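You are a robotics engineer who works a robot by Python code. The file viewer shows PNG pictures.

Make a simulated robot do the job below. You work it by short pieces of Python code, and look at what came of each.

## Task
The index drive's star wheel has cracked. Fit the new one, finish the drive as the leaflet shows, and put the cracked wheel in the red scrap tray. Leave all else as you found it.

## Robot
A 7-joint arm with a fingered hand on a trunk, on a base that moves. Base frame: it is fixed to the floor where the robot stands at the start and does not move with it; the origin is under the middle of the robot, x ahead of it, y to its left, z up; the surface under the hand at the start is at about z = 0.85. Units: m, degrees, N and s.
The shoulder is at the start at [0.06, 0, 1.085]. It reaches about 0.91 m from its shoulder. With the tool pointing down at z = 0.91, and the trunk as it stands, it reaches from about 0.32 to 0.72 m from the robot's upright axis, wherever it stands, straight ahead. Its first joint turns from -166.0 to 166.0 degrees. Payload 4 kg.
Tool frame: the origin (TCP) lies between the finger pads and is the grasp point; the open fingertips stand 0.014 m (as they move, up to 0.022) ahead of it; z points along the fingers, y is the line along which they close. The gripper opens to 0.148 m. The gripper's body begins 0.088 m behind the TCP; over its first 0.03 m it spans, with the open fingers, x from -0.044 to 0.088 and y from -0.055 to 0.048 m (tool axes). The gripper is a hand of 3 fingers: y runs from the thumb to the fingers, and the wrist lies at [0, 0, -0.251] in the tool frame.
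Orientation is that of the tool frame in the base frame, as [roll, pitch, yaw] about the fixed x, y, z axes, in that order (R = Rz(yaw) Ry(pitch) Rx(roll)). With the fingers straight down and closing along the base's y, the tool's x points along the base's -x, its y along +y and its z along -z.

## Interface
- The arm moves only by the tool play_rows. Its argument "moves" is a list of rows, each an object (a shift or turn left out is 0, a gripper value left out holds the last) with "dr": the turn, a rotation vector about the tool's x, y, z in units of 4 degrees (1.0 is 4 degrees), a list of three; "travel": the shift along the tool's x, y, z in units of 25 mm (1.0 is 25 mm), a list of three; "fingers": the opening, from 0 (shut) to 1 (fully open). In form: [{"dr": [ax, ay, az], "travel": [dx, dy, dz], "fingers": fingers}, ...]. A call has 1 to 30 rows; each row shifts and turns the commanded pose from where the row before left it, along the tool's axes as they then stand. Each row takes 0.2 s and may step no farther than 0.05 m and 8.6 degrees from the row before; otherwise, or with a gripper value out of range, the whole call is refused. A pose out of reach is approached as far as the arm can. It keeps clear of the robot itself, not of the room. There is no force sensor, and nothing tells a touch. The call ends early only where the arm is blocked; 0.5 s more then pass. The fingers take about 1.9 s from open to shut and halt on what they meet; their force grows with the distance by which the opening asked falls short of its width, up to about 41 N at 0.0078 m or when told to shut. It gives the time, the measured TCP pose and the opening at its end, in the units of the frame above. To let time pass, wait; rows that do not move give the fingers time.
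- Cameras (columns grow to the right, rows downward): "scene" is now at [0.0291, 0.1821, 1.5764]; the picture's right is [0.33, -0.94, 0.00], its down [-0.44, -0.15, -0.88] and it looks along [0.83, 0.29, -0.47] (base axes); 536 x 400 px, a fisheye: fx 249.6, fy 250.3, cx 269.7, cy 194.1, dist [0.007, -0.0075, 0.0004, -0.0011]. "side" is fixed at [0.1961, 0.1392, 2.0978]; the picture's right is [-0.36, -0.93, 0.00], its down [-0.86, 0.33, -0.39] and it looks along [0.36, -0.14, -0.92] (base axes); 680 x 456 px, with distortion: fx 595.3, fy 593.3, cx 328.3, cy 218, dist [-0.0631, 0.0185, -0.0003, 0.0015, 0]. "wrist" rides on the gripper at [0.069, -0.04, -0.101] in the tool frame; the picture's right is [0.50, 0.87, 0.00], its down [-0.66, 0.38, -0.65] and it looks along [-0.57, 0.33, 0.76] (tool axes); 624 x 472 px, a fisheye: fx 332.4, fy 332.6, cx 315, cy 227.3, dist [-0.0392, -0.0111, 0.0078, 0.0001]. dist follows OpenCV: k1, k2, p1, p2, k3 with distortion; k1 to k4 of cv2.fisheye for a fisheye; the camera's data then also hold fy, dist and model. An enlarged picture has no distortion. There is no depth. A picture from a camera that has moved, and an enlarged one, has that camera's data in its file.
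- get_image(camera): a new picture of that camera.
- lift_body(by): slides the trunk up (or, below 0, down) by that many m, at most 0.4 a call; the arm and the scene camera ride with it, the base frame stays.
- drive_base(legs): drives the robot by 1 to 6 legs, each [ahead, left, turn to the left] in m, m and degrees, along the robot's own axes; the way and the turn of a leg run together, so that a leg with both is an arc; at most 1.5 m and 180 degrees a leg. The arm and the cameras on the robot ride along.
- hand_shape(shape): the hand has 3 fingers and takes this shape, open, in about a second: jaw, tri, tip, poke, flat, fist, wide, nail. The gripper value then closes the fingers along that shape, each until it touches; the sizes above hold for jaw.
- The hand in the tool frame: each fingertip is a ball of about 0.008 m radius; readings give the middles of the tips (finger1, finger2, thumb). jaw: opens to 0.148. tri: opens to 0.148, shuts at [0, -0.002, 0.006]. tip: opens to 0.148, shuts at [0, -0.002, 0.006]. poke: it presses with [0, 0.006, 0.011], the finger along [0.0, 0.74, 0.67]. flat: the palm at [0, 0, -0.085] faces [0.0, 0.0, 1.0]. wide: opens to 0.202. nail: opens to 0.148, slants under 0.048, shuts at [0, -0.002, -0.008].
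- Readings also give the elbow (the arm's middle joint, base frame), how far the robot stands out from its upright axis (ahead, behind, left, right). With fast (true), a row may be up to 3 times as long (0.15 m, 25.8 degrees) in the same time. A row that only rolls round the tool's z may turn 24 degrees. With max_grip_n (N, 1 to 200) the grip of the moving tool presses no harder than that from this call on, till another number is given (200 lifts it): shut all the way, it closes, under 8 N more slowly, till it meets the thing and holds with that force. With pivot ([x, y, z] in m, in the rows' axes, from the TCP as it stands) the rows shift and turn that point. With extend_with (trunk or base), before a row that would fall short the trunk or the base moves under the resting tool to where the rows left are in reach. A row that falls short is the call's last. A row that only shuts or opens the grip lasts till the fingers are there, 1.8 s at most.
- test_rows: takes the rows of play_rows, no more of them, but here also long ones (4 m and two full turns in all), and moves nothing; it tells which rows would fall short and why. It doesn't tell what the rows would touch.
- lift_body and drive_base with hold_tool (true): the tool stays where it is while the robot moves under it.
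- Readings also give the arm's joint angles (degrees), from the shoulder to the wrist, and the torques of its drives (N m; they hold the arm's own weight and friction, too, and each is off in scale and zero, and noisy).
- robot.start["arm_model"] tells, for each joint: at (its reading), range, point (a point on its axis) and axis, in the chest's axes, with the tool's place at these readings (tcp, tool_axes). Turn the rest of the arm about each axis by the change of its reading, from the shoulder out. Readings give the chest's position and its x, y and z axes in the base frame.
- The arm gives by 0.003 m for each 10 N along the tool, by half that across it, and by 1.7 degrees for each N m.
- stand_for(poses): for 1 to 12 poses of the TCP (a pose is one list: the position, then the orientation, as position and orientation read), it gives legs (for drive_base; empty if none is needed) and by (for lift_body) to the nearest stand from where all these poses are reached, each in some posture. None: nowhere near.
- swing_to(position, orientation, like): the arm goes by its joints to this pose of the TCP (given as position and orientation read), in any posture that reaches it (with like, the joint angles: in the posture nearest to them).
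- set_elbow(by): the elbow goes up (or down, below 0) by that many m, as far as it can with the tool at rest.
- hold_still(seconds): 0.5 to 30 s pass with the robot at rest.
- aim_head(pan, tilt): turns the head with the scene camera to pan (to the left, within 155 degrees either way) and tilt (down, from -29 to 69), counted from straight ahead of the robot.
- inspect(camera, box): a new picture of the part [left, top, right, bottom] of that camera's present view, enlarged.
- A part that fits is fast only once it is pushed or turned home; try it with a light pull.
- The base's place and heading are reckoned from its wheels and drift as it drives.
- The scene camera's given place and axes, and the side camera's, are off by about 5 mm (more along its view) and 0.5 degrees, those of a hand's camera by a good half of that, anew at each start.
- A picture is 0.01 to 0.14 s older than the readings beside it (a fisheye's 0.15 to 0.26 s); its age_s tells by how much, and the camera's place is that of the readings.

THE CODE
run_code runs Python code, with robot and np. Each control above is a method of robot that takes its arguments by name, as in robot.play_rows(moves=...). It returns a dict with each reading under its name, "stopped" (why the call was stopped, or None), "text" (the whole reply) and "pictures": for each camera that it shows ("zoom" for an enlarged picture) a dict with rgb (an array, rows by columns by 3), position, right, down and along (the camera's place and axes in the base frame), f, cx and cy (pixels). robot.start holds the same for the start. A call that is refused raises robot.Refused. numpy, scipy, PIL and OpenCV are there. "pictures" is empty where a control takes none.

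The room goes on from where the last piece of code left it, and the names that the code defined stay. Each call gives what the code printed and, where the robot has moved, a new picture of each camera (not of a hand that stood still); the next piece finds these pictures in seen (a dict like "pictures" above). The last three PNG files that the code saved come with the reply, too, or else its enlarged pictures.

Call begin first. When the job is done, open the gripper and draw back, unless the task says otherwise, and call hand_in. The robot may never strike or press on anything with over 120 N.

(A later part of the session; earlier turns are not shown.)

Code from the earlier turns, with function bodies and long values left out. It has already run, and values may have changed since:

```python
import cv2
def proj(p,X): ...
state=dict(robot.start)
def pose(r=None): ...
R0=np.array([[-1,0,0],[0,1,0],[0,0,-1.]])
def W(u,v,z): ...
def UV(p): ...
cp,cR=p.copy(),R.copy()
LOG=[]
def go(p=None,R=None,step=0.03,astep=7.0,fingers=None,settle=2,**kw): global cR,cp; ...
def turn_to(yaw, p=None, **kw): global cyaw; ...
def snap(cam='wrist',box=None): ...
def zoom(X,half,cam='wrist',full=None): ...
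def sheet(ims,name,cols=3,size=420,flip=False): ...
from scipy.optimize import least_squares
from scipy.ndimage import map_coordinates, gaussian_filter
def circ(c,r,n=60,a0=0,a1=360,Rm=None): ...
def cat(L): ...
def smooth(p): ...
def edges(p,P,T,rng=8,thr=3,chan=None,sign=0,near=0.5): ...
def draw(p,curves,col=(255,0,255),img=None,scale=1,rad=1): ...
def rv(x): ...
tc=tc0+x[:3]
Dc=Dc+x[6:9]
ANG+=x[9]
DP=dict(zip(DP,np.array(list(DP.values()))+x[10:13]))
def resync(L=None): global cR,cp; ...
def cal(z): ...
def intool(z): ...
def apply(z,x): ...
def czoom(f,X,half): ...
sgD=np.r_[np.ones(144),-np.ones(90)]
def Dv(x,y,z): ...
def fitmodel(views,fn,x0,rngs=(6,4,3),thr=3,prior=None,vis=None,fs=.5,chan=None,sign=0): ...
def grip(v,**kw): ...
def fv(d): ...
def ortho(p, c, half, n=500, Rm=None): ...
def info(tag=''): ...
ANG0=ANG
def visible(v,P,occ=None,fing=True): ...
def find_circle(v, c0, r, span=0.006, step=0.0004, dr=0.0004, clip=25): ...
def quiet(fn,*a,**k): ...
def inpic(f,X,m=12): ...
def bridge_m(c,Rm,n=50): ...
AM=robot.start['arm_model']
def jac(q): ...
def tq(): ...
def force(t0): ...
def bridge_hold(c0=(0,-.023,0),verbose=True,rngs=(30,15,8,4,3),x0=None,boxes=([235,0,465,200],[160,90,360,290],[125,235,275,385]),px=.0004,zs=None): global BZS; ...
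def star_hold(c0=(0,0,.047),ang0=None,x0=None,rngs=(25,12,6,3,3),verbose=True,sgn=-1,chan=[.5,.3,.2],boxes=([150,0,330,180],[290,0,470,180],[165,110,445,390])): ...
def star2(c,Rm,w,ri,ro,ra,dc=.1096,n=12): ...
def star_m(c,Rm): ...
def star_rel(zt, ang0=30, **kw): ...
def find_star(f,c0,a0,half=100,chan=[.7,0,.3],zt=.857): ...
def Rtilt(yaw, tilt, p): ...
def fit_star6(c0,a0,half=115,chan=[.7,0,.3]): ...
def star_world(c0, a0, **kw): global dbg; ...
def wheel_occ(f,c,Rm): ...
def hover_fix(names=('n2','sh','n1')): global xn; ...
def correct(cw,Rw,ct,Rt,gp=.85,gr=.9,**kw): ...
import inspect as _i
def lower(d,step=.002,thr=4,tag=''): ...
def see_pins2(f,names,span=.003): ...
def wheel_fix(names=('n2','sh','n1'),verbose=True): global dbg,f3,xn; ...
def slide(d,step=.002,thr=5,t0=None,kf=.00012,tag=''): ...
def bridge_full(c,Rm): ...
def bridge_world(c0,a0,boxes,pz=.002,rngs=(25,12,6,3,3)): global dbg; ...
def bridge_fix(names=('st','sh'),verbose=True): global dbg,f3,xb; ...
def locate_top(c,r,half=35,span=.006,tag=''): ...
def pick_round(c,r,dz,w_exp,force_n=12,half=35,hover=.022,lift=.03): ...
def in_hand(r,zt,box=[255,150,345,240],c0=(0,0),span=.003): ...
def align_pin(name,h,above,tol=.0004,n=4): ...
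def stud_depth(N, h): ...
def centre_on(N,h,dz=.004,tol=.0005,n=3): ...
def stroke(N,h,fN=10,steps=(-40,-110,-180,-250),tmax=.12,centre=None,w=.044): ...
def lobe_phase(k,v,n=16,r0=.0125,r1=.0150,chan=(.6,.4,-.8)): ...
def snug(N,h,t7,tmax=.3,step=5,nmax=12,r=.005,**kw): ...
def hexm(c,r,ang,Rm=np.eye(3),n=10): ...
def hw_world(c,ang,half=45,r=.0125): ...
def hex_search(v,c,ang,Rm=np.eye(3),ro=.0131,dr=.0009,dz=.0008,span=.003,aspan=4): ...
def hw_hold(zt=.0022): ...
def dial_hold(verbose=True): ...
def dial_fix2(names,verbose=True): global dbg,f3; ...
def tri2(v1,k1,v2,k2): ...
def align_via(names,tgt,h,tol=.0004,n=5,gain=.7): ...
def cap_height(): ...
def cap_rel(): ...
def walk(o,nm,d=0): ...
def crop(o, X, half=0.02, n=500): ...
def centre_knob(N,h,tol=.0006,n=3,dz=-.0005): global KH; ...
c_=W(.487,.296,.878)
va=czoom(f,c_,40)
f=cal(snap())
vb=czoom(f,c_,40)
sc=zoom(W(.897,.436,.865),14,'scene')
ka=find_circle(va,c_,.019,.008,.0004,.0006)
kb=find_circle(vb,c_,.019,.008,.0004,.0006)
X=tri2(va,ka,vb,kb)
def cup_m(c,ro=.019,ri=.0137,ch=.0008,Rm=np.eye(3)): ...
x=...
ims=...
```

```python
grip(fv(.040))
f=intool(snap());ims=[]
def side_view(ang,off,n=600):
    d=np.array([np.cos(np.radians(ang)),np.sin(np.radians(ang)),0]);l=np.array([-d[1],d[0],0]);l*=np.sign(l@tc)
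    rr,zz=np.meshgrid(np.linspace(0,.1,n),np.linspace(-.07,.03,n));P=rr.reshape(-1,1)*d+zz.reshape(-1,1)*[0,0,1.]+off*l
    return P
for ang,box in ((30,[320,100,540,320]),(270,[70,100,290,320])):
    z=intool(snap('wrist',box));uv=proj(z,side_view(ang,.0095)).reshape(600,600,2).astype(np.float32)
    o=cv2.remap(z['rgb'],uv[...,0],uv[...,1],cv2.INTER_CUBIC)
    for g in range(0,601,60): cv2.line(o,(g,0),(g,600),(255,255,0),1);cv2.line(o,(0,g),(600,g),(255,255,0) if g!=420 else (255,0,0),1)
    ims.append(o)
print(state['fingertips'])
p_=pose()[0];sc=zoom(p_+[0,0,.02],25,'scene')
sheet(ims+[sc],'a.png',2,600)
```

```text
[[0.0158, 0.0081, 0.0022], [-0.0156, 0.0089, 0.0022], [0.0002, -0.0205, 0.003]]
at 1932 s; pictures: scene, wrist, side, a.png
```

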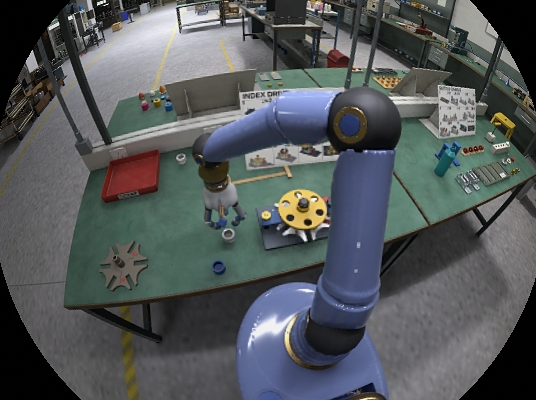

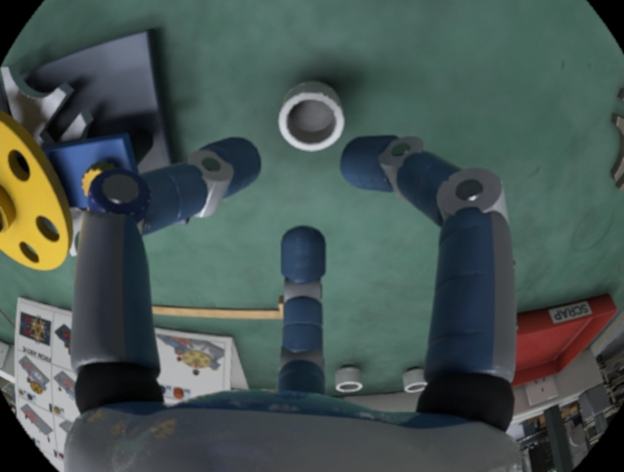

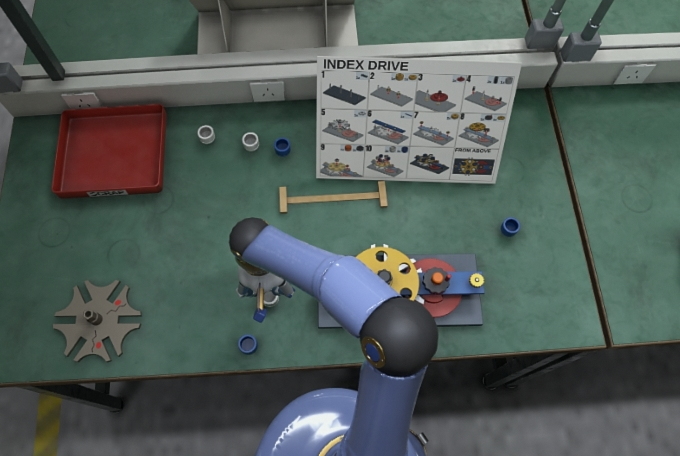

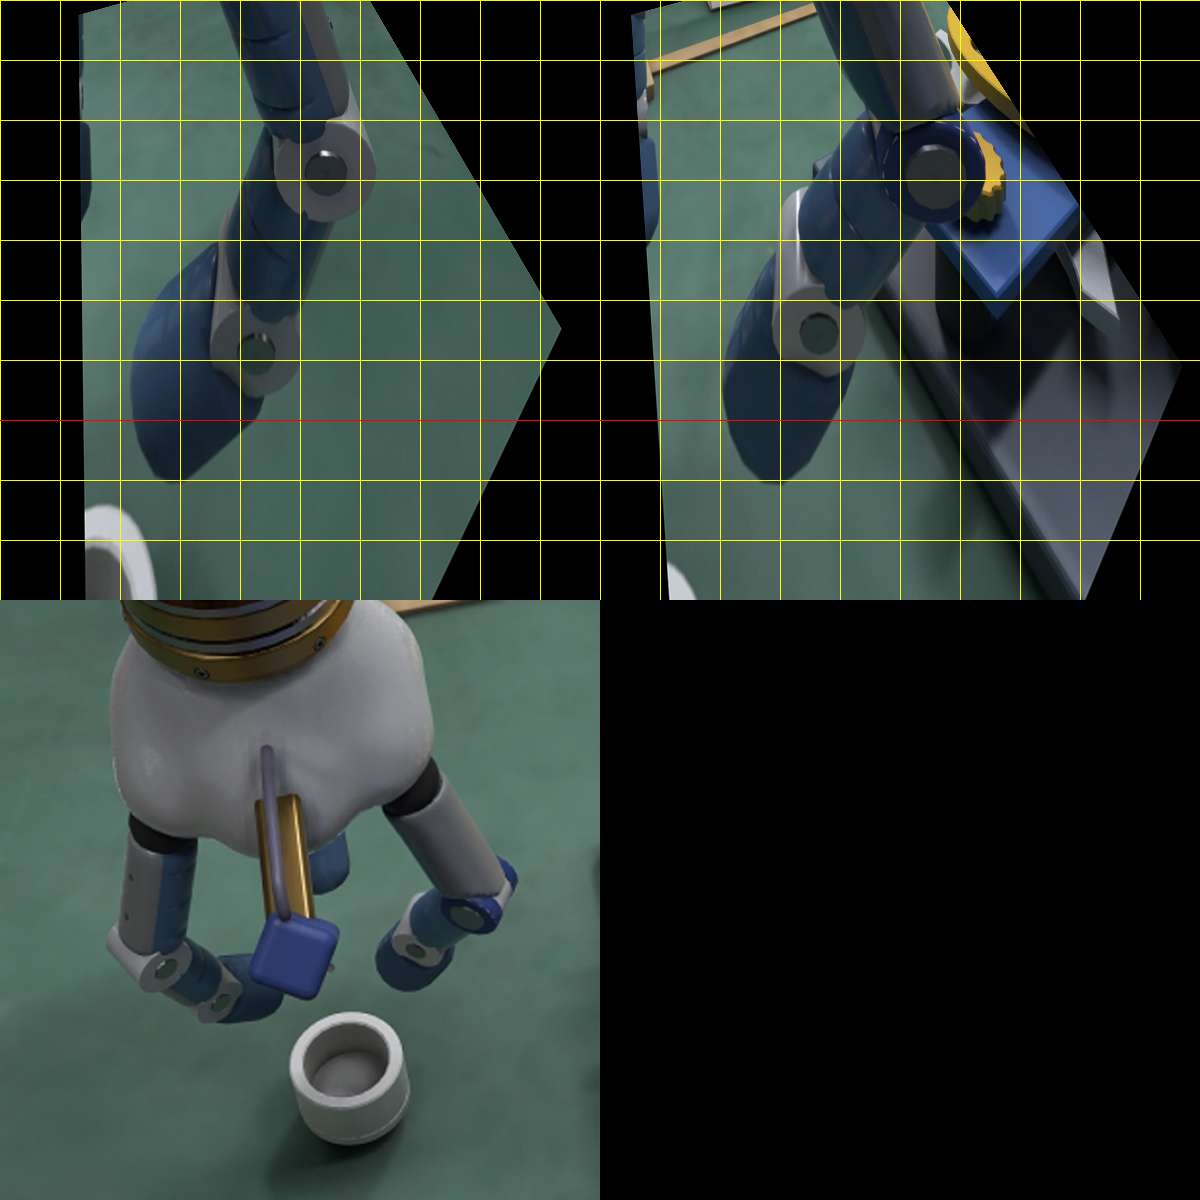

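```python
CH=.0235
def cupc(c,Rm=np.eye(3),floor=False):
    L=cup_m(c,.0191,.0145,.0007,Rm)
    return L+([circ(np.array(c)-.0195*Rm[:,2],.0145,48,Rm=Rm)] if floor else [])
def cup_search(v,c0,Rm=np.eye(3),span=.008,step=.0004):
    g=smooth(v);gs=np.arange(-span,span+1e-9,step);gx,gy=[a.ravel() for a in np.meshgrid(gs,gs)];cs=np.array(c0)+np.stack([gx,gy,0*gx],1)@Rm.T;sc=0
    for r in (.0145,.0191):
        o=[]
        for e in (-.0005,.0005):
            P=circ(-.0005*Rm[:,2],r+e,40,Rm=Rm)[0];uv=proj(v,(cs[:,None]+P[None]).reshape(-1,3))
            o.append(np.stack([map_coordinates(g[...,c],uv.T[::-1],order=1,mode='nearest') for c in range(3)],-1).reshape(len(cs),-1,3))
        d=(o[1]-o[0]).sum(2)*(1 if r<.015 else -1);sc=sc+d.clip(-20,50).mean(1)
    i=sc.argmax();return cs[i],sc[i]
def cup_world(c0,span=.008,half=None):
    f=cal(snap());half=half or int(min(110,332*.034/np.linalg.norm(c0-f['position'])));v=czoom(f,np.array(c0)-[0,0,.004],half)
    k,s=cup_search(v,c0,span=span)
    x=quiet(fitmodel,[v],lambda x:cupc([x[0],x[1],c0[2]]),k[:2],(4,3),thr=1.2,prior=[.001,.001]);k=np.r_[x,c0[2]]
    assert s>25,'no cup found (%.0f)'%s
    return k,v,draw(v,cupc(k),rad=1.2),s
def pick_cup(c0,dz=.003,fN=10,w=.054):
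    k,v,im,s=cup_world(c0,.012);print(k,UV(k),s)
    go(cp+(k+[0,0,.025]-v['p']),step=.015,settle=3)
    for i in range(3):
        k,v,im,s=cup_world(k,.004);e=k+[0,0,.025]-v['p'];print(' e',(e*1000).round(1),'s %.0f'%s,'tilt',np.degrees(v['R'][:2,2]).round(2))
        if np.linalg.norm(e[:2])<.001: break
        go(cp+.8*e,settle=3);e=e*.2
    ok=quiet(slide,.025-dz-e[2],step=.006,thr=3,kf=0)
    for i in range(3):
        k,v,im2,s=cup_world(k,.004);e=k+[0,0,dz]-v['p'];print(' at grip e',(e*1000).round(1),'free',ok)
        assert ok and np.linalg.norm(e)<.004
        if np.linalg.norm(e)<.0009 or i==2: break
        go(cp+.7*e,settle=3)
    grip(0,max_grip_n=fN);print(' width',state['grip_width'],state['fingertips'])
    assert abs(state['grip_width']-.037)<.006,'grip width'
    go(cp+[0,0,.02],step=.005);print(' lifted',state['grip_width'])
    return [im,im2]
def cup_hold(zt=.003,R_=None,c0=None,box=[235,125,370,260],verbose=True,span=.004):
    v=intool(snap('wrist',box));v['p']=np.zeros(3);v['R']=np.eye(3);F=R0.T if R_ is None else R_
    k,s=cup_search(v,[0,0,zt] if c0 is None else c0,F,span=span,step=.0003)
    mk=lambda x:(np.array(x[:3]),rv(np.radians([x[3],x[4],0]))@F)
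    def vis(v,P):
        ok=np.ones(len(P),bool);c,Rm=mk(x0);o=v['position']
        # floor edge: only what shows through the mouth
        Q=P[192:];t=((c-o)@Rm[:,2])/((Q-o)@Rm[:,2]);ok[192:]=np.linalg.norm(o+(Q-o)*t[:,None]-c,axis=1)<.0135
        return ok
    x0=np.r_[k,0,0]
    x=quiet(fitmodel,[v],lambda x:cupc(*mk(x),floor=True),x0,(9,6,4,3),thr=1.0,prior=[.002,.002,.002,4,4],vis=vis,fs=.8)
    c,Rm=mk(x);foot=c-.032*Rm[:,2]
    if verbose: print('held s %.0f'%s,'top',(c*1000).round(2),'tilt',x[3:].round(2),'foot',(foot*1000).round(2))
    return c,Rm,foot,draw(v,cupc(c,Rm,True),rad=1.2)
c_=W(.614,-.245,.881)
grip(fv(.054));go(np.r_[cp[:2],1.04],settle=0);turn_to(-110,np.r_[c_[:2],1.04],settle=0);go(np.r_[c_[:2],.96]);info()
ims=pick_cup(c_)
c,Rm,foot,im=cup_hold();sheet(ims+[im],'a.png',3,450)
```

```text
lag [-2.8  1.6 -1.2] dyaw 0.2 w 0.0549 tq [0.52, -30.93, 2.98, -6.76, 0.1, -0.05, -0.09] q7 -25.1
[ 0.5136 -0.4162  0.881 ] [ 0.6145 -0.2436  0.881 ] 84.71908
 e [-1.5 -0.7 -1.2] s 86 tilt [-0.03  0.04]
 e [-0.1  1.1  0.4] s 87 tilt [-0.01  0.03]
 e [-0.3 -0.6  0.9] s 82 tilt [ 0.   -0.04]
 at grip e [ 0.3 -0.3 -0.1] free True
 width 0.0347 [[0.0219, 0.013, 0.0058], [-0.0219, 0.0114, 0.0046], [0.0001, -0.0229, 0.0045]]
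 lifted 0.0347
held s 80 top [-0.02  1.97  1.5 ] tilt [-0.16 -0.08] foot [-0.06  2.06 33.5 ]
at 1949 s; pictures: scene, wrist, side, a.png
```

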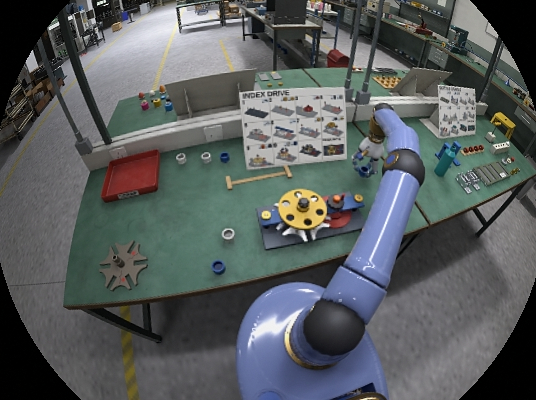

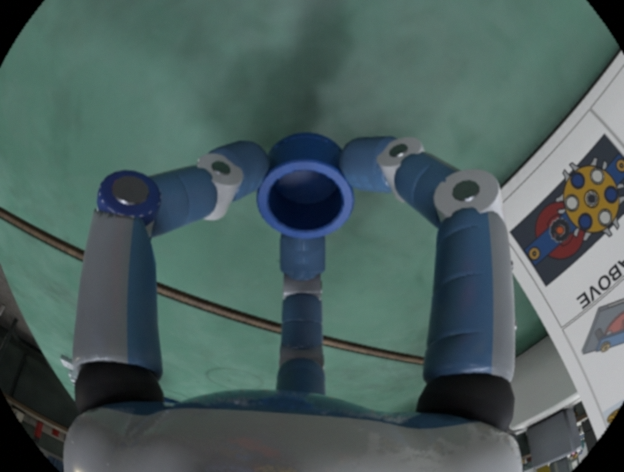

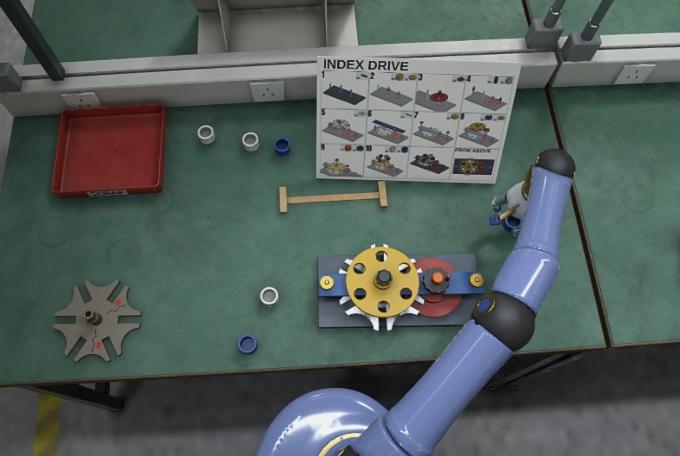

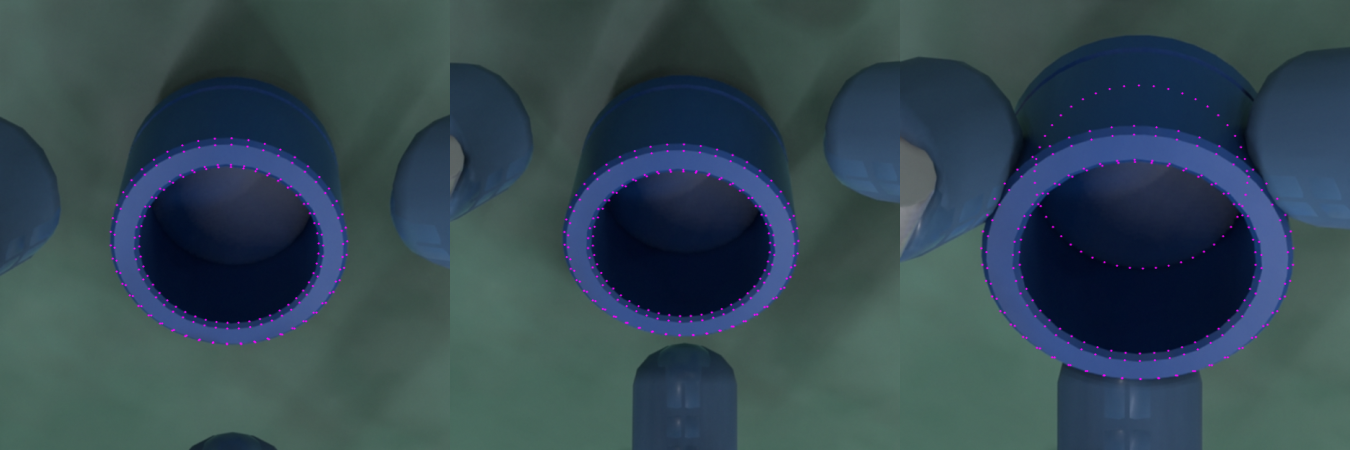

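```python
PLACED={}
def hole(a,ang=None):
    t=np.radians((ANG if ang is None else ang)-90+a);return np.r_[Dc[:2]+DP['rp']*np.array([np.cos(t),np.sin(t)]),Dc[2]]
def occl(v,P,cyls):
    o=v['position'];ok=np.ones(len(P),bool)
    for c,r,z0,z1 in cyls:
        for z_ in np.linspace(z0,z1,6):
            t=(z_-o[2])/(P[:,2]-o[2]);Q=o+(P-o)*t[:,None];ok&=~((np.linalg.norm(Q[:,:2]-c[:2],axis=1)<r)&(t<1)&(t>0))
    return ok
def finger_caps(w):
    rt=w/2+.008;rk=.047+.19*w;out=[]
    for a in (30,150,270):
        d=np.array([np.cos(np.radians(a)),np.sin(np.radians(a)),0]);z=np.array([0,0,1.])
        t=d*rt+z*.005;m=d*(rt+.012)-z*.012;k=d*rk-z*.041;b=d*.037-z*.088
        out+=[t+(m-t)*s for s in np.linspace(0,1,4)]+[m+(k-m)*s for s in np.linspace(0,1,5)]+[k+(b-k)*s for s in np.linspace(0,1,7)]
    return np.array(out)
def dial_cam(held=None,freeang=True,verbose=True,rngs=(16,8,4,3),x0=None):
    # camera correction from the dial's rim and empty holes; also updates the dial's angle
    global ANG,dbg
    f=cal(snap());f['w']=state['grip_width']
    def mod(ang):
        return cat([circ(Dc,DP['Rr'],150)]+[circ(hole(a,ang),DP['rh'],30) for a in range(30,360,60)])
    sg=np.r_[np.full(150,sgD[0]),np.full(180,sgD[-1])]
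    cyl=[(Dc,.021,.93,.9435),(Dc,.018,.944,.9645)]+[(hole(a),.0205,.929,.955) for a in PLACED]+[(Dv(.1096,0,0),.029,.92,.935)]
    if held is not None:
        h=f['p']+f['R']@held;cyl.append((h,.0215,h[2]-.025,h[2]+.001))
    P,T=mod(ANG);ok0=occl(f,P,cyl)&visible(f,P,{});uv=proj(f,P);ok0&=(uv[:,0]>8)&(uv[:,0]<616)&(uv[:,1]>4)
    lo,hi=uv[ok0].min(0)-8,uv[ok0].max(0)+8;zs=[]
    mid=(lo[0]+hi[0])/2
    for a,b in ((lo[0],mid+4),(mid-4,hi[0])):
        z=cal(snap('wrist',[max(0,a),max(0,lo[1]),min(624,b),min(472,hi[1])]));smooth(z);zs.append(z)
    x=np.zeros(7) if x0 is None else x0.copy()
    for rng in rngs:
        P,T=mod(ANG+x[6]);E=[]
        for z in zs:
            e,n,ok=edges(apply(z,x[:6]),P,T,rng,4,chan=[.6,.6,-.9],sign=sg,near=.3);E.append((e,n,ok&ok0))
        s=least_squares(lambda x:np.concatenate([((proj(apply(z,x[:6]),mod(ANG+x[6])[0])-e)*n).sum(1)[ok] for z,(e,n,ok) in zip(zs,E)]+[x[:3]/[.002,.002,.001],x[3:6]/np.radians([.06,.06,.1]),[x[6]/(2 if freeang else .01)]]),x,loss='cauchy',f_scale=max(.8,rng/5),x_scale=[1e-3]*6+[1]);x=s.x
    ANG+=x[6];sd=np.sqrt(np.diag(np.linalg.inv(s.jac.T@s.jac)))
    dbg=[draw(apply(z,x[:6]),[mod(ANG)[0][ok0]],rad=1.3) for z in zs]
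    if verbose: print('  dial n',len(s.fun),'med %.2f'%np.median(np.abs(s.fun)),'inl %.2f'%np.mean(np.abs(s.fun)<1.2),'x',(x[:3]*1000).round(1),'ang %.2f'%(ANG-ANG0),'sd',(sd[:3]*1000).round(2),'%.2f'%sd[6])
    return apply(zs[0],x[:6]),x,len(s.fun),np.mean(np.abs(s.fun)<1.2)
print(sgD[0],sgD[-1],ANG-ANG0)
HA=30
go(np.r_[cp[:2],1.03],step=.02,settle=0);go(np.r_[hole(HA)[:2],1.03]);info()
c,Rm,foot,im=cup_hold(.0015)
v,x,n_,inl=dial_cam(c);sheet(dbg+[im],'a.png',3,450)
```

```text
1.0 -1.0 -0.6505603713373453
 lag [0.5 2.  2.2] dyaw 0.1 w 0.0347 tq [0.2, -13.99, 2.13, -7.97, 0.09, 0.11, -0.09] q7 -1.9
held s 71 top [-0.57  1.95  1.31] tilt [-0.35  0.77] foot [-0.13  2.14 33.31]
  dial n 10 med 0.04 inl 1.00 x [ 0.4 -0.1  0. ] ang -1.06 sd [1.23 1.06 0.97] 1.58
at 1953 s; pictures: scene, wrist, side, a.png
```

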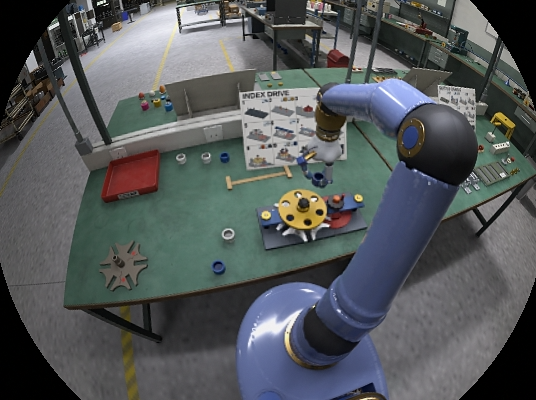

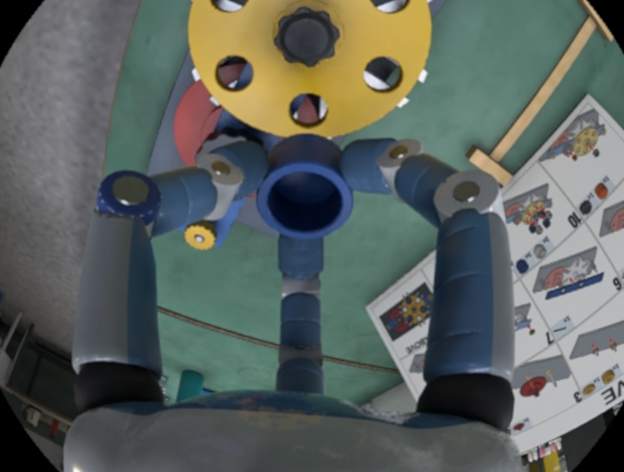

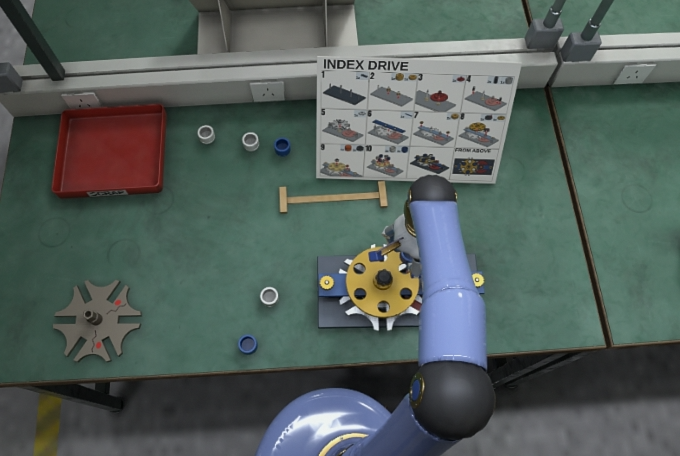

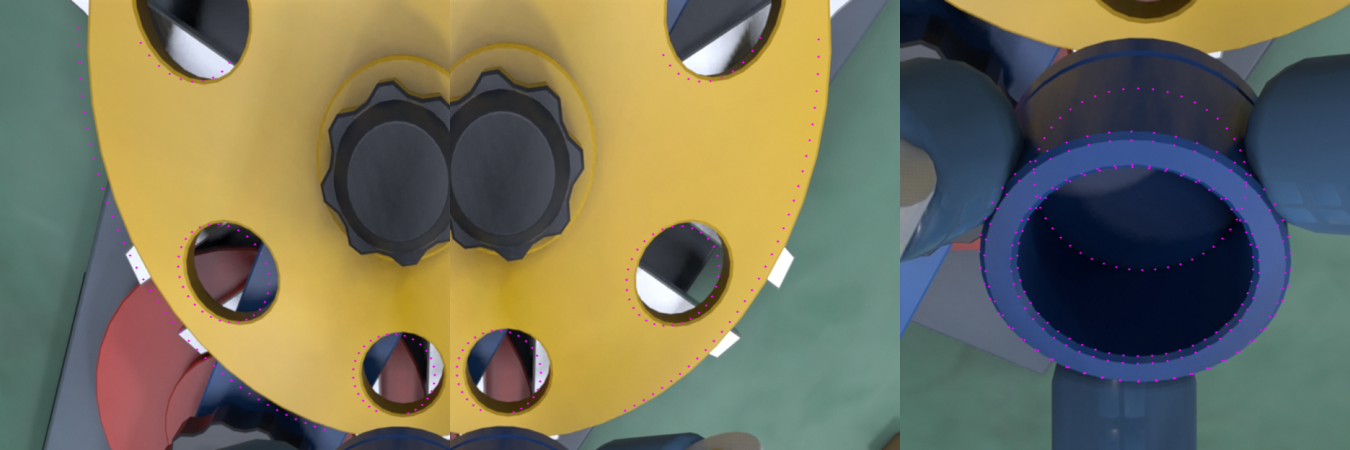

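```python
ANG=ANG0-.65
src=_i.getsource(dial_cam).replace("np.full(150,sgD[0]),np.full(180,sgD[-1])","np.full(150,sgD[-1]),np.full(180,sgD[0])")
exec(src);DIALSRC=src
v,x,n_,inl=dial_cam(c,rngs=(24,12,6,3,3));sheet(dbg,'a.png',2,600)
```

```text
  dial n 214 med 0.20 inl 0.96 x [-1.8 -1.1 -0.4] ang -0.72 sd [0.15 0.16 0.09] 0.11
at 1953 s; pictures: a.png
```

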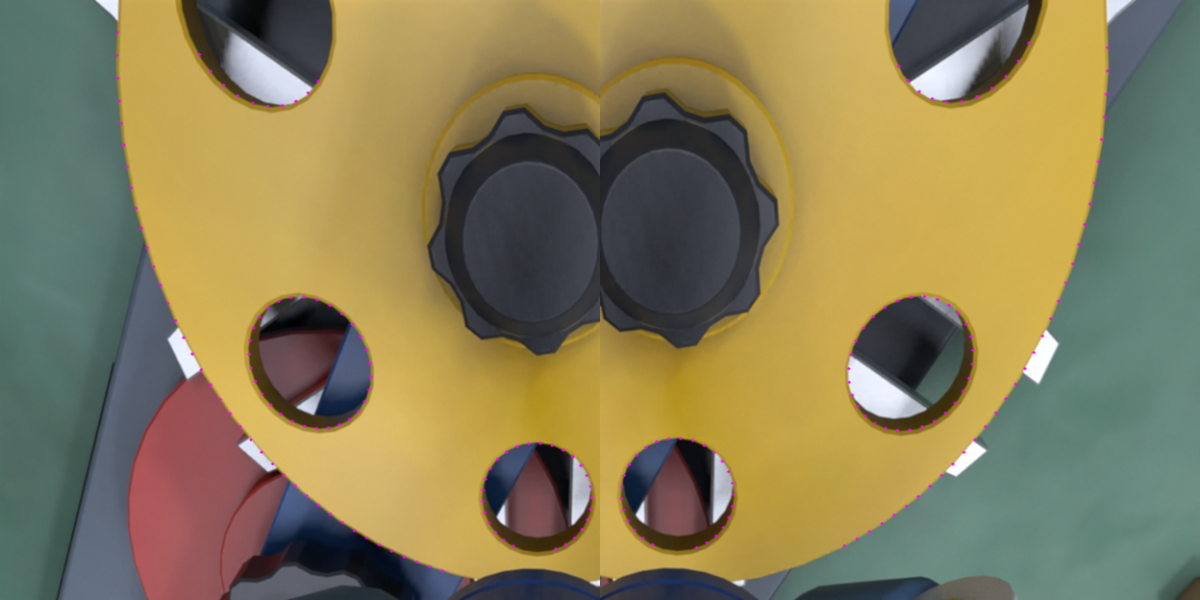

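```python
def aim_cup(HA,foot,top,above=.003,tol=.0004,n=5,freeang=True):
    for i in range(n+1):
        v,x,n_,inl=dial_cam(top,freeang,rngs=(24,12,6,3,3));assert n_>60 and inl>.6,'dial fit'
        e=hole(HA)+[0,0,above]-(v['p']+v['R']@foot);print(' e',(e*1000).round(2),'tilt',np.degrees(v['R'][:2,2]).round(2))
        assert np.linalg.norm(e[:2])<.008
        if (np.linalg.norm(e[:2])<tol and abs(e[2])<.0015) or i==n: break
        go(cp+np.r_[e[:2]*(.9 if np.linalg.norm(e[:2])>.0015 else .65),e[2]*(1 if abs(e[2])>.003 else .5)],step=.008,settle=3)
    return v,e
v,e=aim_cup(HA,foot,c,above=.015,tol=.003,n=1)
c,Rm,foot,im=cup_hold(.0015)
v,e=aim_cup(HA,foot,c,above=.003);ims=dbg+[im]
assert np.linalg.norm(e[:2])<.0009
z0=cp[2]-(.003-e[2]);tU=tq();ok=slide(.016,step=.0013,thr=3.5,t0=tU);print('depth %.1f'%((z0-cp[2])*1000))
c2,Rm2,foot2,im=cup_hold(.0015)
sheet(ims+[im,zoom(hole(HA)+[0,0,.015],14,'scene')],'a.png',3,450)
```

```text
dial n 214 med 0.20 inl 0.97 x [-1.8 -1.1 -0.4] ang -0.72 sd [0.15 0.17 0.09] 0.10
 e [ -0.9    0.49 -53.02] tilt [ 0.01 -0.15]
  dial n 146 med 0.21 inl 0.95 x [-0.9 -0.2  0.3] ang -0.74 sd [0.11 0.06 0.06] 0.10
 e [-0.64 -0.02  0.94] tilt [ 0.   -0.09]
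held s 74 top [0.04 2.18 1.4 ] tilt [-0.07  0.42] foot [ 0.27  2.22 33.4 ]
  dial n 142 med 0.22 inl 0.95 x [-0.9 -0.2  0.3] ang -0.74 sd [0.11 0.06 0.06] 0.10
 e [ -0.85  -0.38 -10.96] tilt [ 0.   -0.09]
  dial n 132 med 0.21 inl 0.92 x [-2.7 -0.9  0.7] ang -0.71 sd [0.11 0.05 0.06] 0.11
 e [-0.03 -0.48 -0.71] tilt [ 0.04 -0.08]
  dial n 135 med 0.19 inl 0.95 x [-1.4 -0.7  0. ] ang -0.76 sd [0.11 0.05 0.06] 0.11
 e [-0.35  0.25 -0.02] tilt [-0.01 -0.07]
  dial n 132 med 0.20 inl 0.94 x [-1.   0.3  0.3] ang -0.76 sd [0.11 0.05 0.06] 0.11
 e [ 0.51 -0.32  1.28] tilt [ 0.02 -0.08]
  dial n 132 med 0.21 inl 0.94 x [-0.9  0.2  0.4] ang -0.77 sd [0.11 0.05 0.06] 0.11
 e [ 0.43 -0.31  1.25] tilt [ 0.02 -0.07]
  dial n 134 med 0.21 inl 0.94 x [-2.1 -0.6  0.5] ang -0.79 sd [0.11 0.05 0.06] 0.11
 e [ 0.26 -0.2  -0.24] tilt [ 0.02 -0.11]
 z 0.9656 read 0.9646 [-0.    0.1  -0.35 -0.02]
 z 0.9643 read 0.9645 [-0.1  -0.3   2.3   0.01]
 z 0.9630 read 0.9611 [ 0.12  0.28 -0.52 -0.01]
 z 0.9617 read 0.9603 [ 0.15  0.39 -0.57 -0.01]
 z 0.9604 read 0.9583 [ 0.09  0.2  -0.37 -0.02]
 z 0.9591 read 0.9578 [ 0.25  0.64 -0.03 -0.  ]
 z 0.9578 read 0.9576 [ 0.14  0.4  -0.44 -0.01]
 z 0.9565 read 0.9559 [ 0.13  0.4   0.49 -0.  ]
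 z 0.9552 read 0.9544 [ 0.29 -0.1   4.18  0.02]
contact
depth 8.5
held s 71 top [-0.1   2.03  1.13] tilt [0.07 0.57] foot [ 0.22  1.99 33.13]
at 1967 s; pictures: scene, wrist, side, a.png
```

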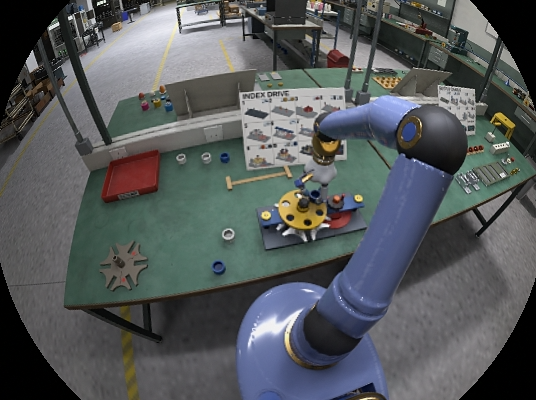

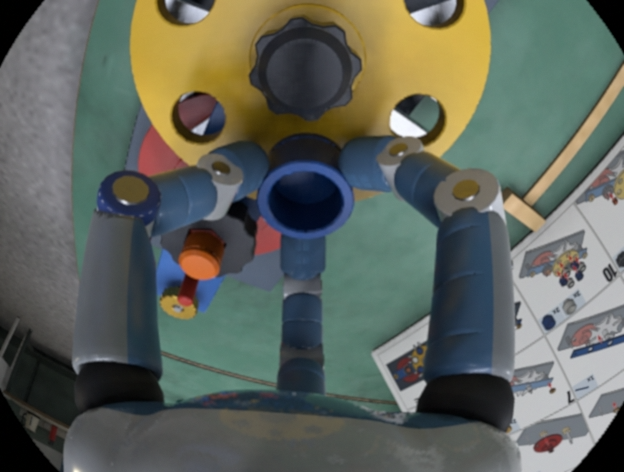

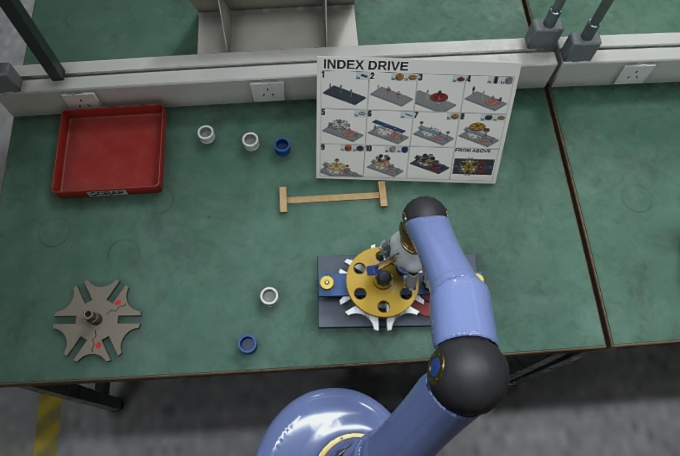

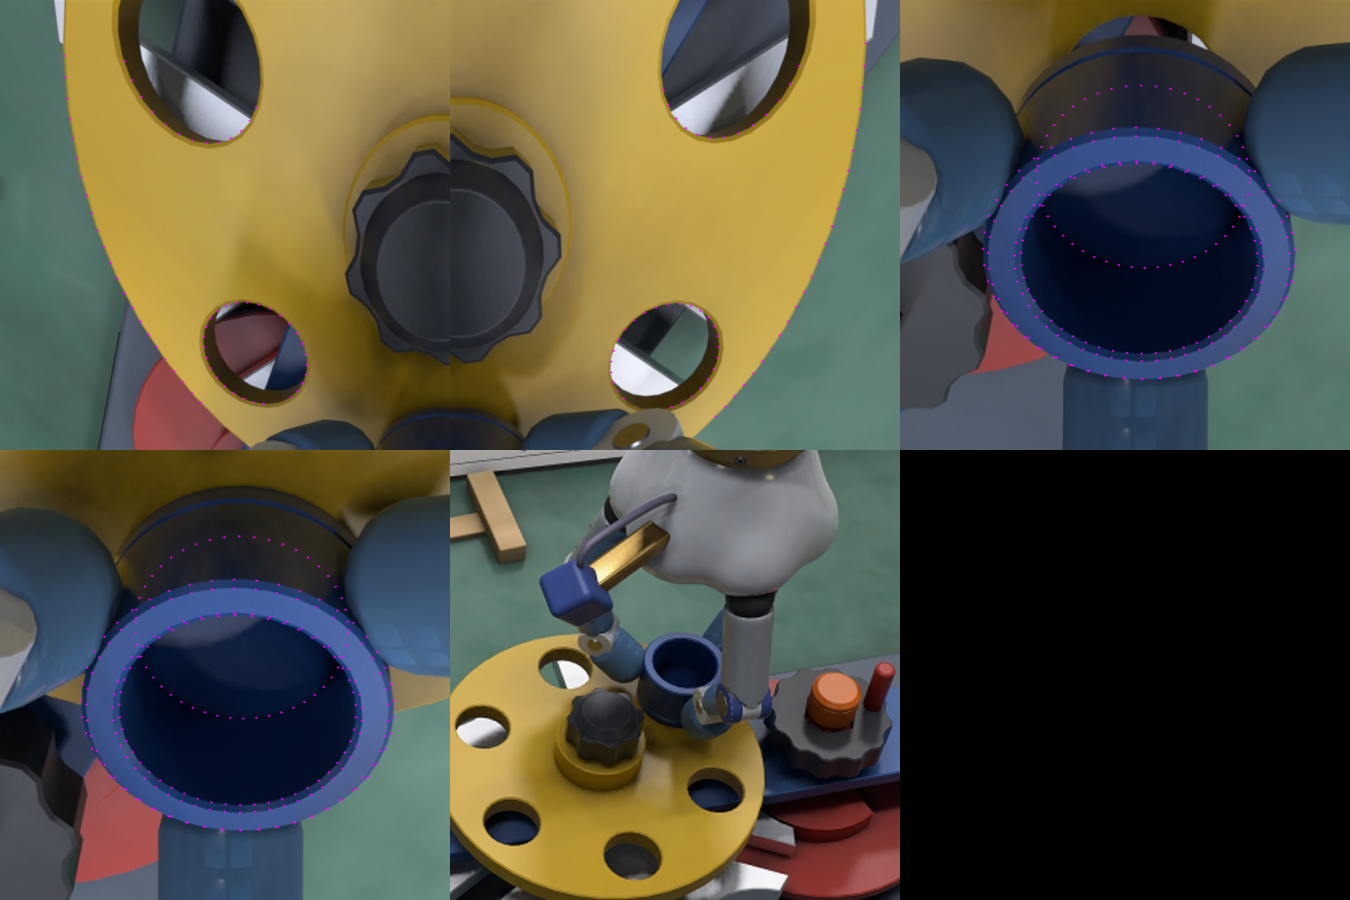

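```python
def release_cup(HA,w=.046):
    global CUPTOP
    go(cp+[0,0,.001],settle=1);grip(fv(w));print(' open',state['fingertips'])
    t0=tq();go(cp+[0,0,.022],step=.004);print(' up',force(t0));LOG.clear();PLACED[HA]=1
    go(cp+[0,0,.02]);go(cp+[0,0,.004]);go(cp+[0,0,.004]);quiet(resync)
    return check_cup(HA)
def check_cup(HA):
    v,x,n_,inl=dial_cam(None,rngs=(24,12,6,3,3));f=cal(snap());X=hole(HA)+[0,0,CH];z=apply(czoom(f,X-[0,0,.004],60),x[:6])
    k,s=cup_search(z,X,span=.003,step=.0003)
    xx=quiet(fitmodel,[z],lambda q:cupc(np.array(q[:3]),rv(np.radians([q[3],q[4],0]))),np.r_[k,0,0],(4,3),thr=1.2,prior=[.0003,.0003,.002,3,3])
    print(' cup',HA,'score %.0f'%s,'off',((xx[:3]-X)*1000).round(1),'tilt',xx[3:].round(1));return draw(z,cupc(xx[:3],rv(np.radians([xx[3],xx[4],0]))),rad=1.2)
im0=release_cup(30)
c_=W(.39,.341,.882)
grip(fv(.054));go(np.r_[cp[:2],1.03],settle=0);go(np.r_[c_[:2],1.03],settle=0);go(np.r_[c_[:2],.96]);info()
ims=pick_cup(c_)
c,Rm,foot,im=cup_hold(.002);sheet([im0]+ims+[im],'a.png',2,450)
```

```text
open [[0.026, 0.0159, 0.0042], [-0.0258, 0.0143, 0.0062], [0.0, -0.0302, 0.006]]
 up [-0.14  0.05  0.42  0.01]
  dial n 140 med 0.28 inl 0.94 x [-1.  -0.3 -0.2] ang -1.11 sd [0.21 0.12 0.09] 0.11
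 cup 30 score 59 off [ 0.6 -0.2  0.6] tilt [-0.7  2.7]
 lag [2.2 2.5 2.7] dyaw 0.1 w 0.0551 tq [0.47, -9.99, 2.31, -6.13, 0.15, -0.1, -0.09] q7 57.9
[0.4721 0.2169 0.882 ] [0.3857 0.3482 0.882 ] 74.82933
 e [-0.1  1.7  2.4] s 67 tilt [-0.01 -0.12]
 e [ 0.  -0.7  0.7] s 62 tilt [-0.02 -0.11]
 at grip e [-0.1 -2.4 -0. ] free True
 at grip e [ 0.5 -1.8 -0.5] free True
 at grip e [-0.   0.3  0.3] free True
 width 0.0353 [[0.0223, 0.0129, 0.0046], [-0.0213, 0.0127, 0.0053], [0.0001, -0.0225, 0.0049]]
 lifted 0.0352
held s 63 top [0.04 2.39 2.36] tilt [0.53 0.15] foot [ 0.12  2.09 34.36]
at 1988 s; pictures: scene, wrist, side, a.png
```

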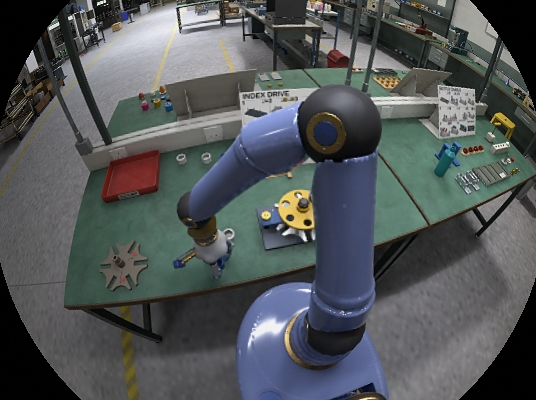

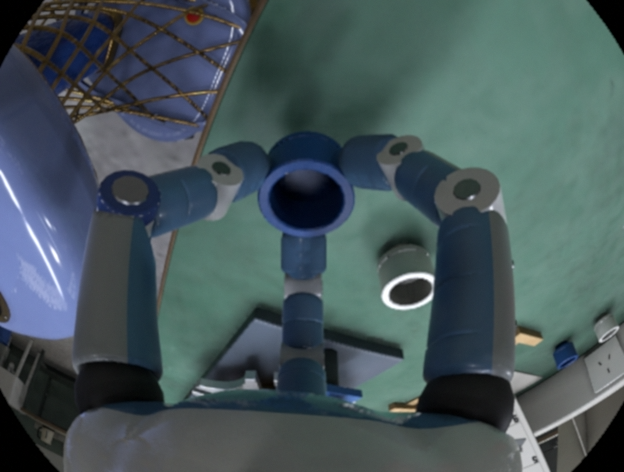

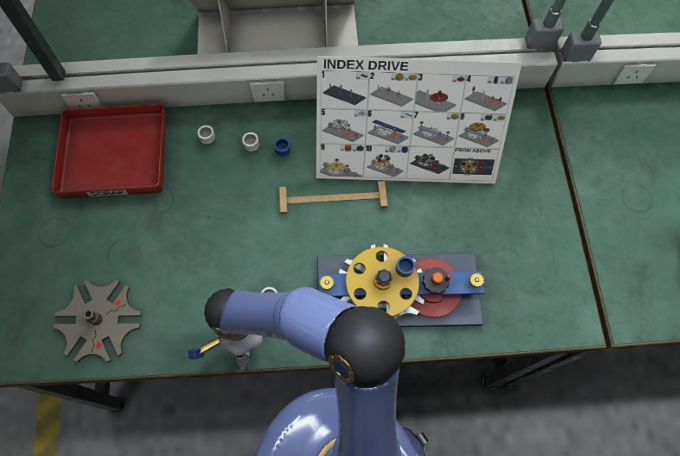

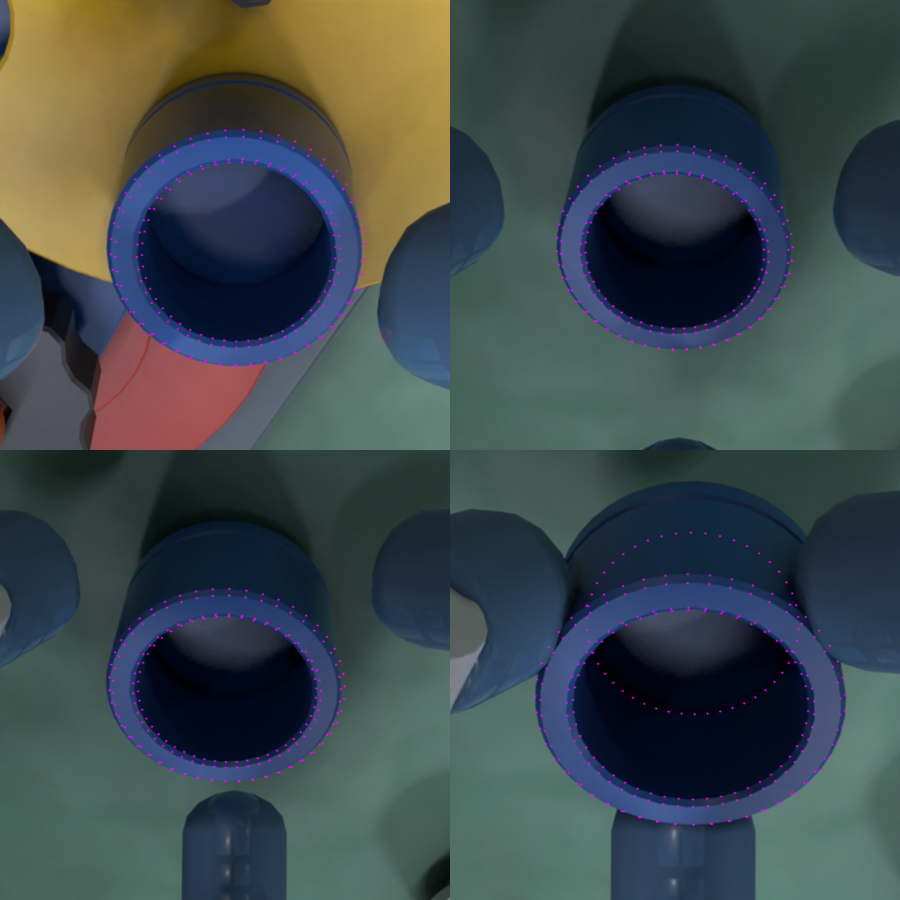

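```python
def place_cup(HA,yaw,zt=.002,thr=3.5):
    global c,Rm,foot
    go(np.r_[cp[:2],1.03],step=.02,settle=0);turn_to(yaw,np.r_[hole(HA)[:2],1.03]);info()
    c,Rm,foot,im=cup_hold(zt)
    v,e=aim_cup(HA,foot,c,above=.03,tol=.003,n=1)
    c,Rm,foot,im=cup_hold(zt)
    v,e=aim_cup(HA,foot,c,above=.003,tol=.0005);ims=dbg+[im]
    assert np.linalg.norm(e[:2])<.001
    z0=cp[2]-(.003-e[2]);tU=tq();ok=slide(.016,step=.0013,thr=thr,t0=tU);dep=z0-cp[2];print('depth %.1f'%(dep*1000))
    c2,Rm2,foot2,im=cup_hold(zt)
    return dep,ims+[im,zoom(hole(HA)+[0,0,.015],14,'scene')]
dep,ims=place_cup(270,-230)
if dep>.007: ims.append(release_cup(270))
sheet(ims,'a.png',3,450)
```

```text
lag [2.3 4.1 1. ] dyaw -0.2 w 0.0346 tq [-0.05, -6.23, 0.59, -7.24, 0.07, -0.11, -0.09] q7 109.6
held s 64 top [0.35 2.09 2.27] tilt [-0.38 -0.3 ] foot [ 0.18  2.3  34.26]
  dial n 193 med 0.24 inl 0.94 x [ 0.3 -0.3  0.2] ang -1.41 sd [0.32 0.33 0.11] 0.12
 e [ -0.72  -1.76 -36.31] tilt [-0.19  0.38]
  dial n 141 med 0.25 inl 0.99 x [ 0.4 -0.1  0.7] ang -1.01 sd [0.09 0.13 0.07] 0.11
 e [1.92 0.8  1.05] tilt [-0.08  0.27]
held s 63 top [0.03 2.42 2.41] tilt [-0.03 -0.03] foot [ 0.02  2.44 34.41]
  dial n 141 med 0.26 inl 0.99 x [ 0.4 -0.1  0.7] ang -1.01 sd [0.09 0.13 0.07] 0.11
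 e [  2.13   0.77 -25.81] tilt [-0.08  0.27]
  dial n 109 med 0.25 inl 0.98 x [ 0.7  0.3 -0.1] ang -0.95 sd [0.07 0.15 0.07] 0.11
 e [-2.27  1.38  1.24] tilt [-0.12  0.31]
  dial n 119 med 0.24 inl 1.00 x [ 0.9 -0.6  0.9] ang -0.92 sd [0.07 0.11 0.07] 0.11
 e [ 0.88 -0.37  0.13] tilt [-0.05  0.27]
  dial n 119 med 0.22 inl 1.00 x [ 0.9 -0.6  0.9] ang -0.92 sd [0.07 0.11 0.07] 0.11
 e [ 0.87 -0.5   0.12] tilt [-0.09  0.3 ]
  dial n 119 med 0.23 inl 1.00 x [ 0.  -0.4  0.3] ang -1.02 sd [0.07 0.11 0.06] 0.11
 e [ 0.01 -0.01 -0.59] tilt [-0.08  0.29]
 z 0.9673 read 0.9660 [ 0.03  0.11 -0.44 -0.01]
 z 0.9660 read 0.9660 [ 0.01  0.2  -0.64 -0.01]
 z 0.9647 read 0.9640 [-0.15 -0.41  1.76  0.01]
 z 0.9634 read 0.9620 [-0.16  0.09 -0.64 -0.01]
 z 0.9621 read 0.9620 [ 0.24 -0.08 -0.69 -0.04]
 z 0.9608 read 0.9594 [-0.11  0.03 -0.31  0.01]
 z 0.9595 read 0.9584 [ 0.12  0.09 -0.66 -0.01]
 z 0.9582 read 0.9578 [ 0.02  0.15 -0.83  0.  ]
 z 0.9569 read 0.9570 [-0.36  0.05  1.88 -0.02]
 z 0.9556 read 0.9562 [-0.07 -0.37  2.56 -0.  ]
 z 0.9543 read 0.9540 [ 0.13 -0.7   4.87 -0.01]
contact
depth 10.7
held s 63 top [-0.45  3.06  1.78] tilt [0.89 1.29] foot [ 0.27  2.56 33.77]
 open [[0.0258, 0.0165, 0.004], [-0.0254, 0.0149, 0.0059], [0.0005, -0.0301, 0.006]]
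 up [-0.23 -0.01 -0.26  0.02]
  dial n 125 med 0.26 inl 0.95 x [-0.3 -0.3 -0. ] ang -0.89 sd [0.1  0.13 0.08] 0.11
 cup 270 score 52 off [-1.6  0.1 -1.4] tilt [2.3 2.5]
at 2013 s; pictures: scene, wrist, side, a.png
```

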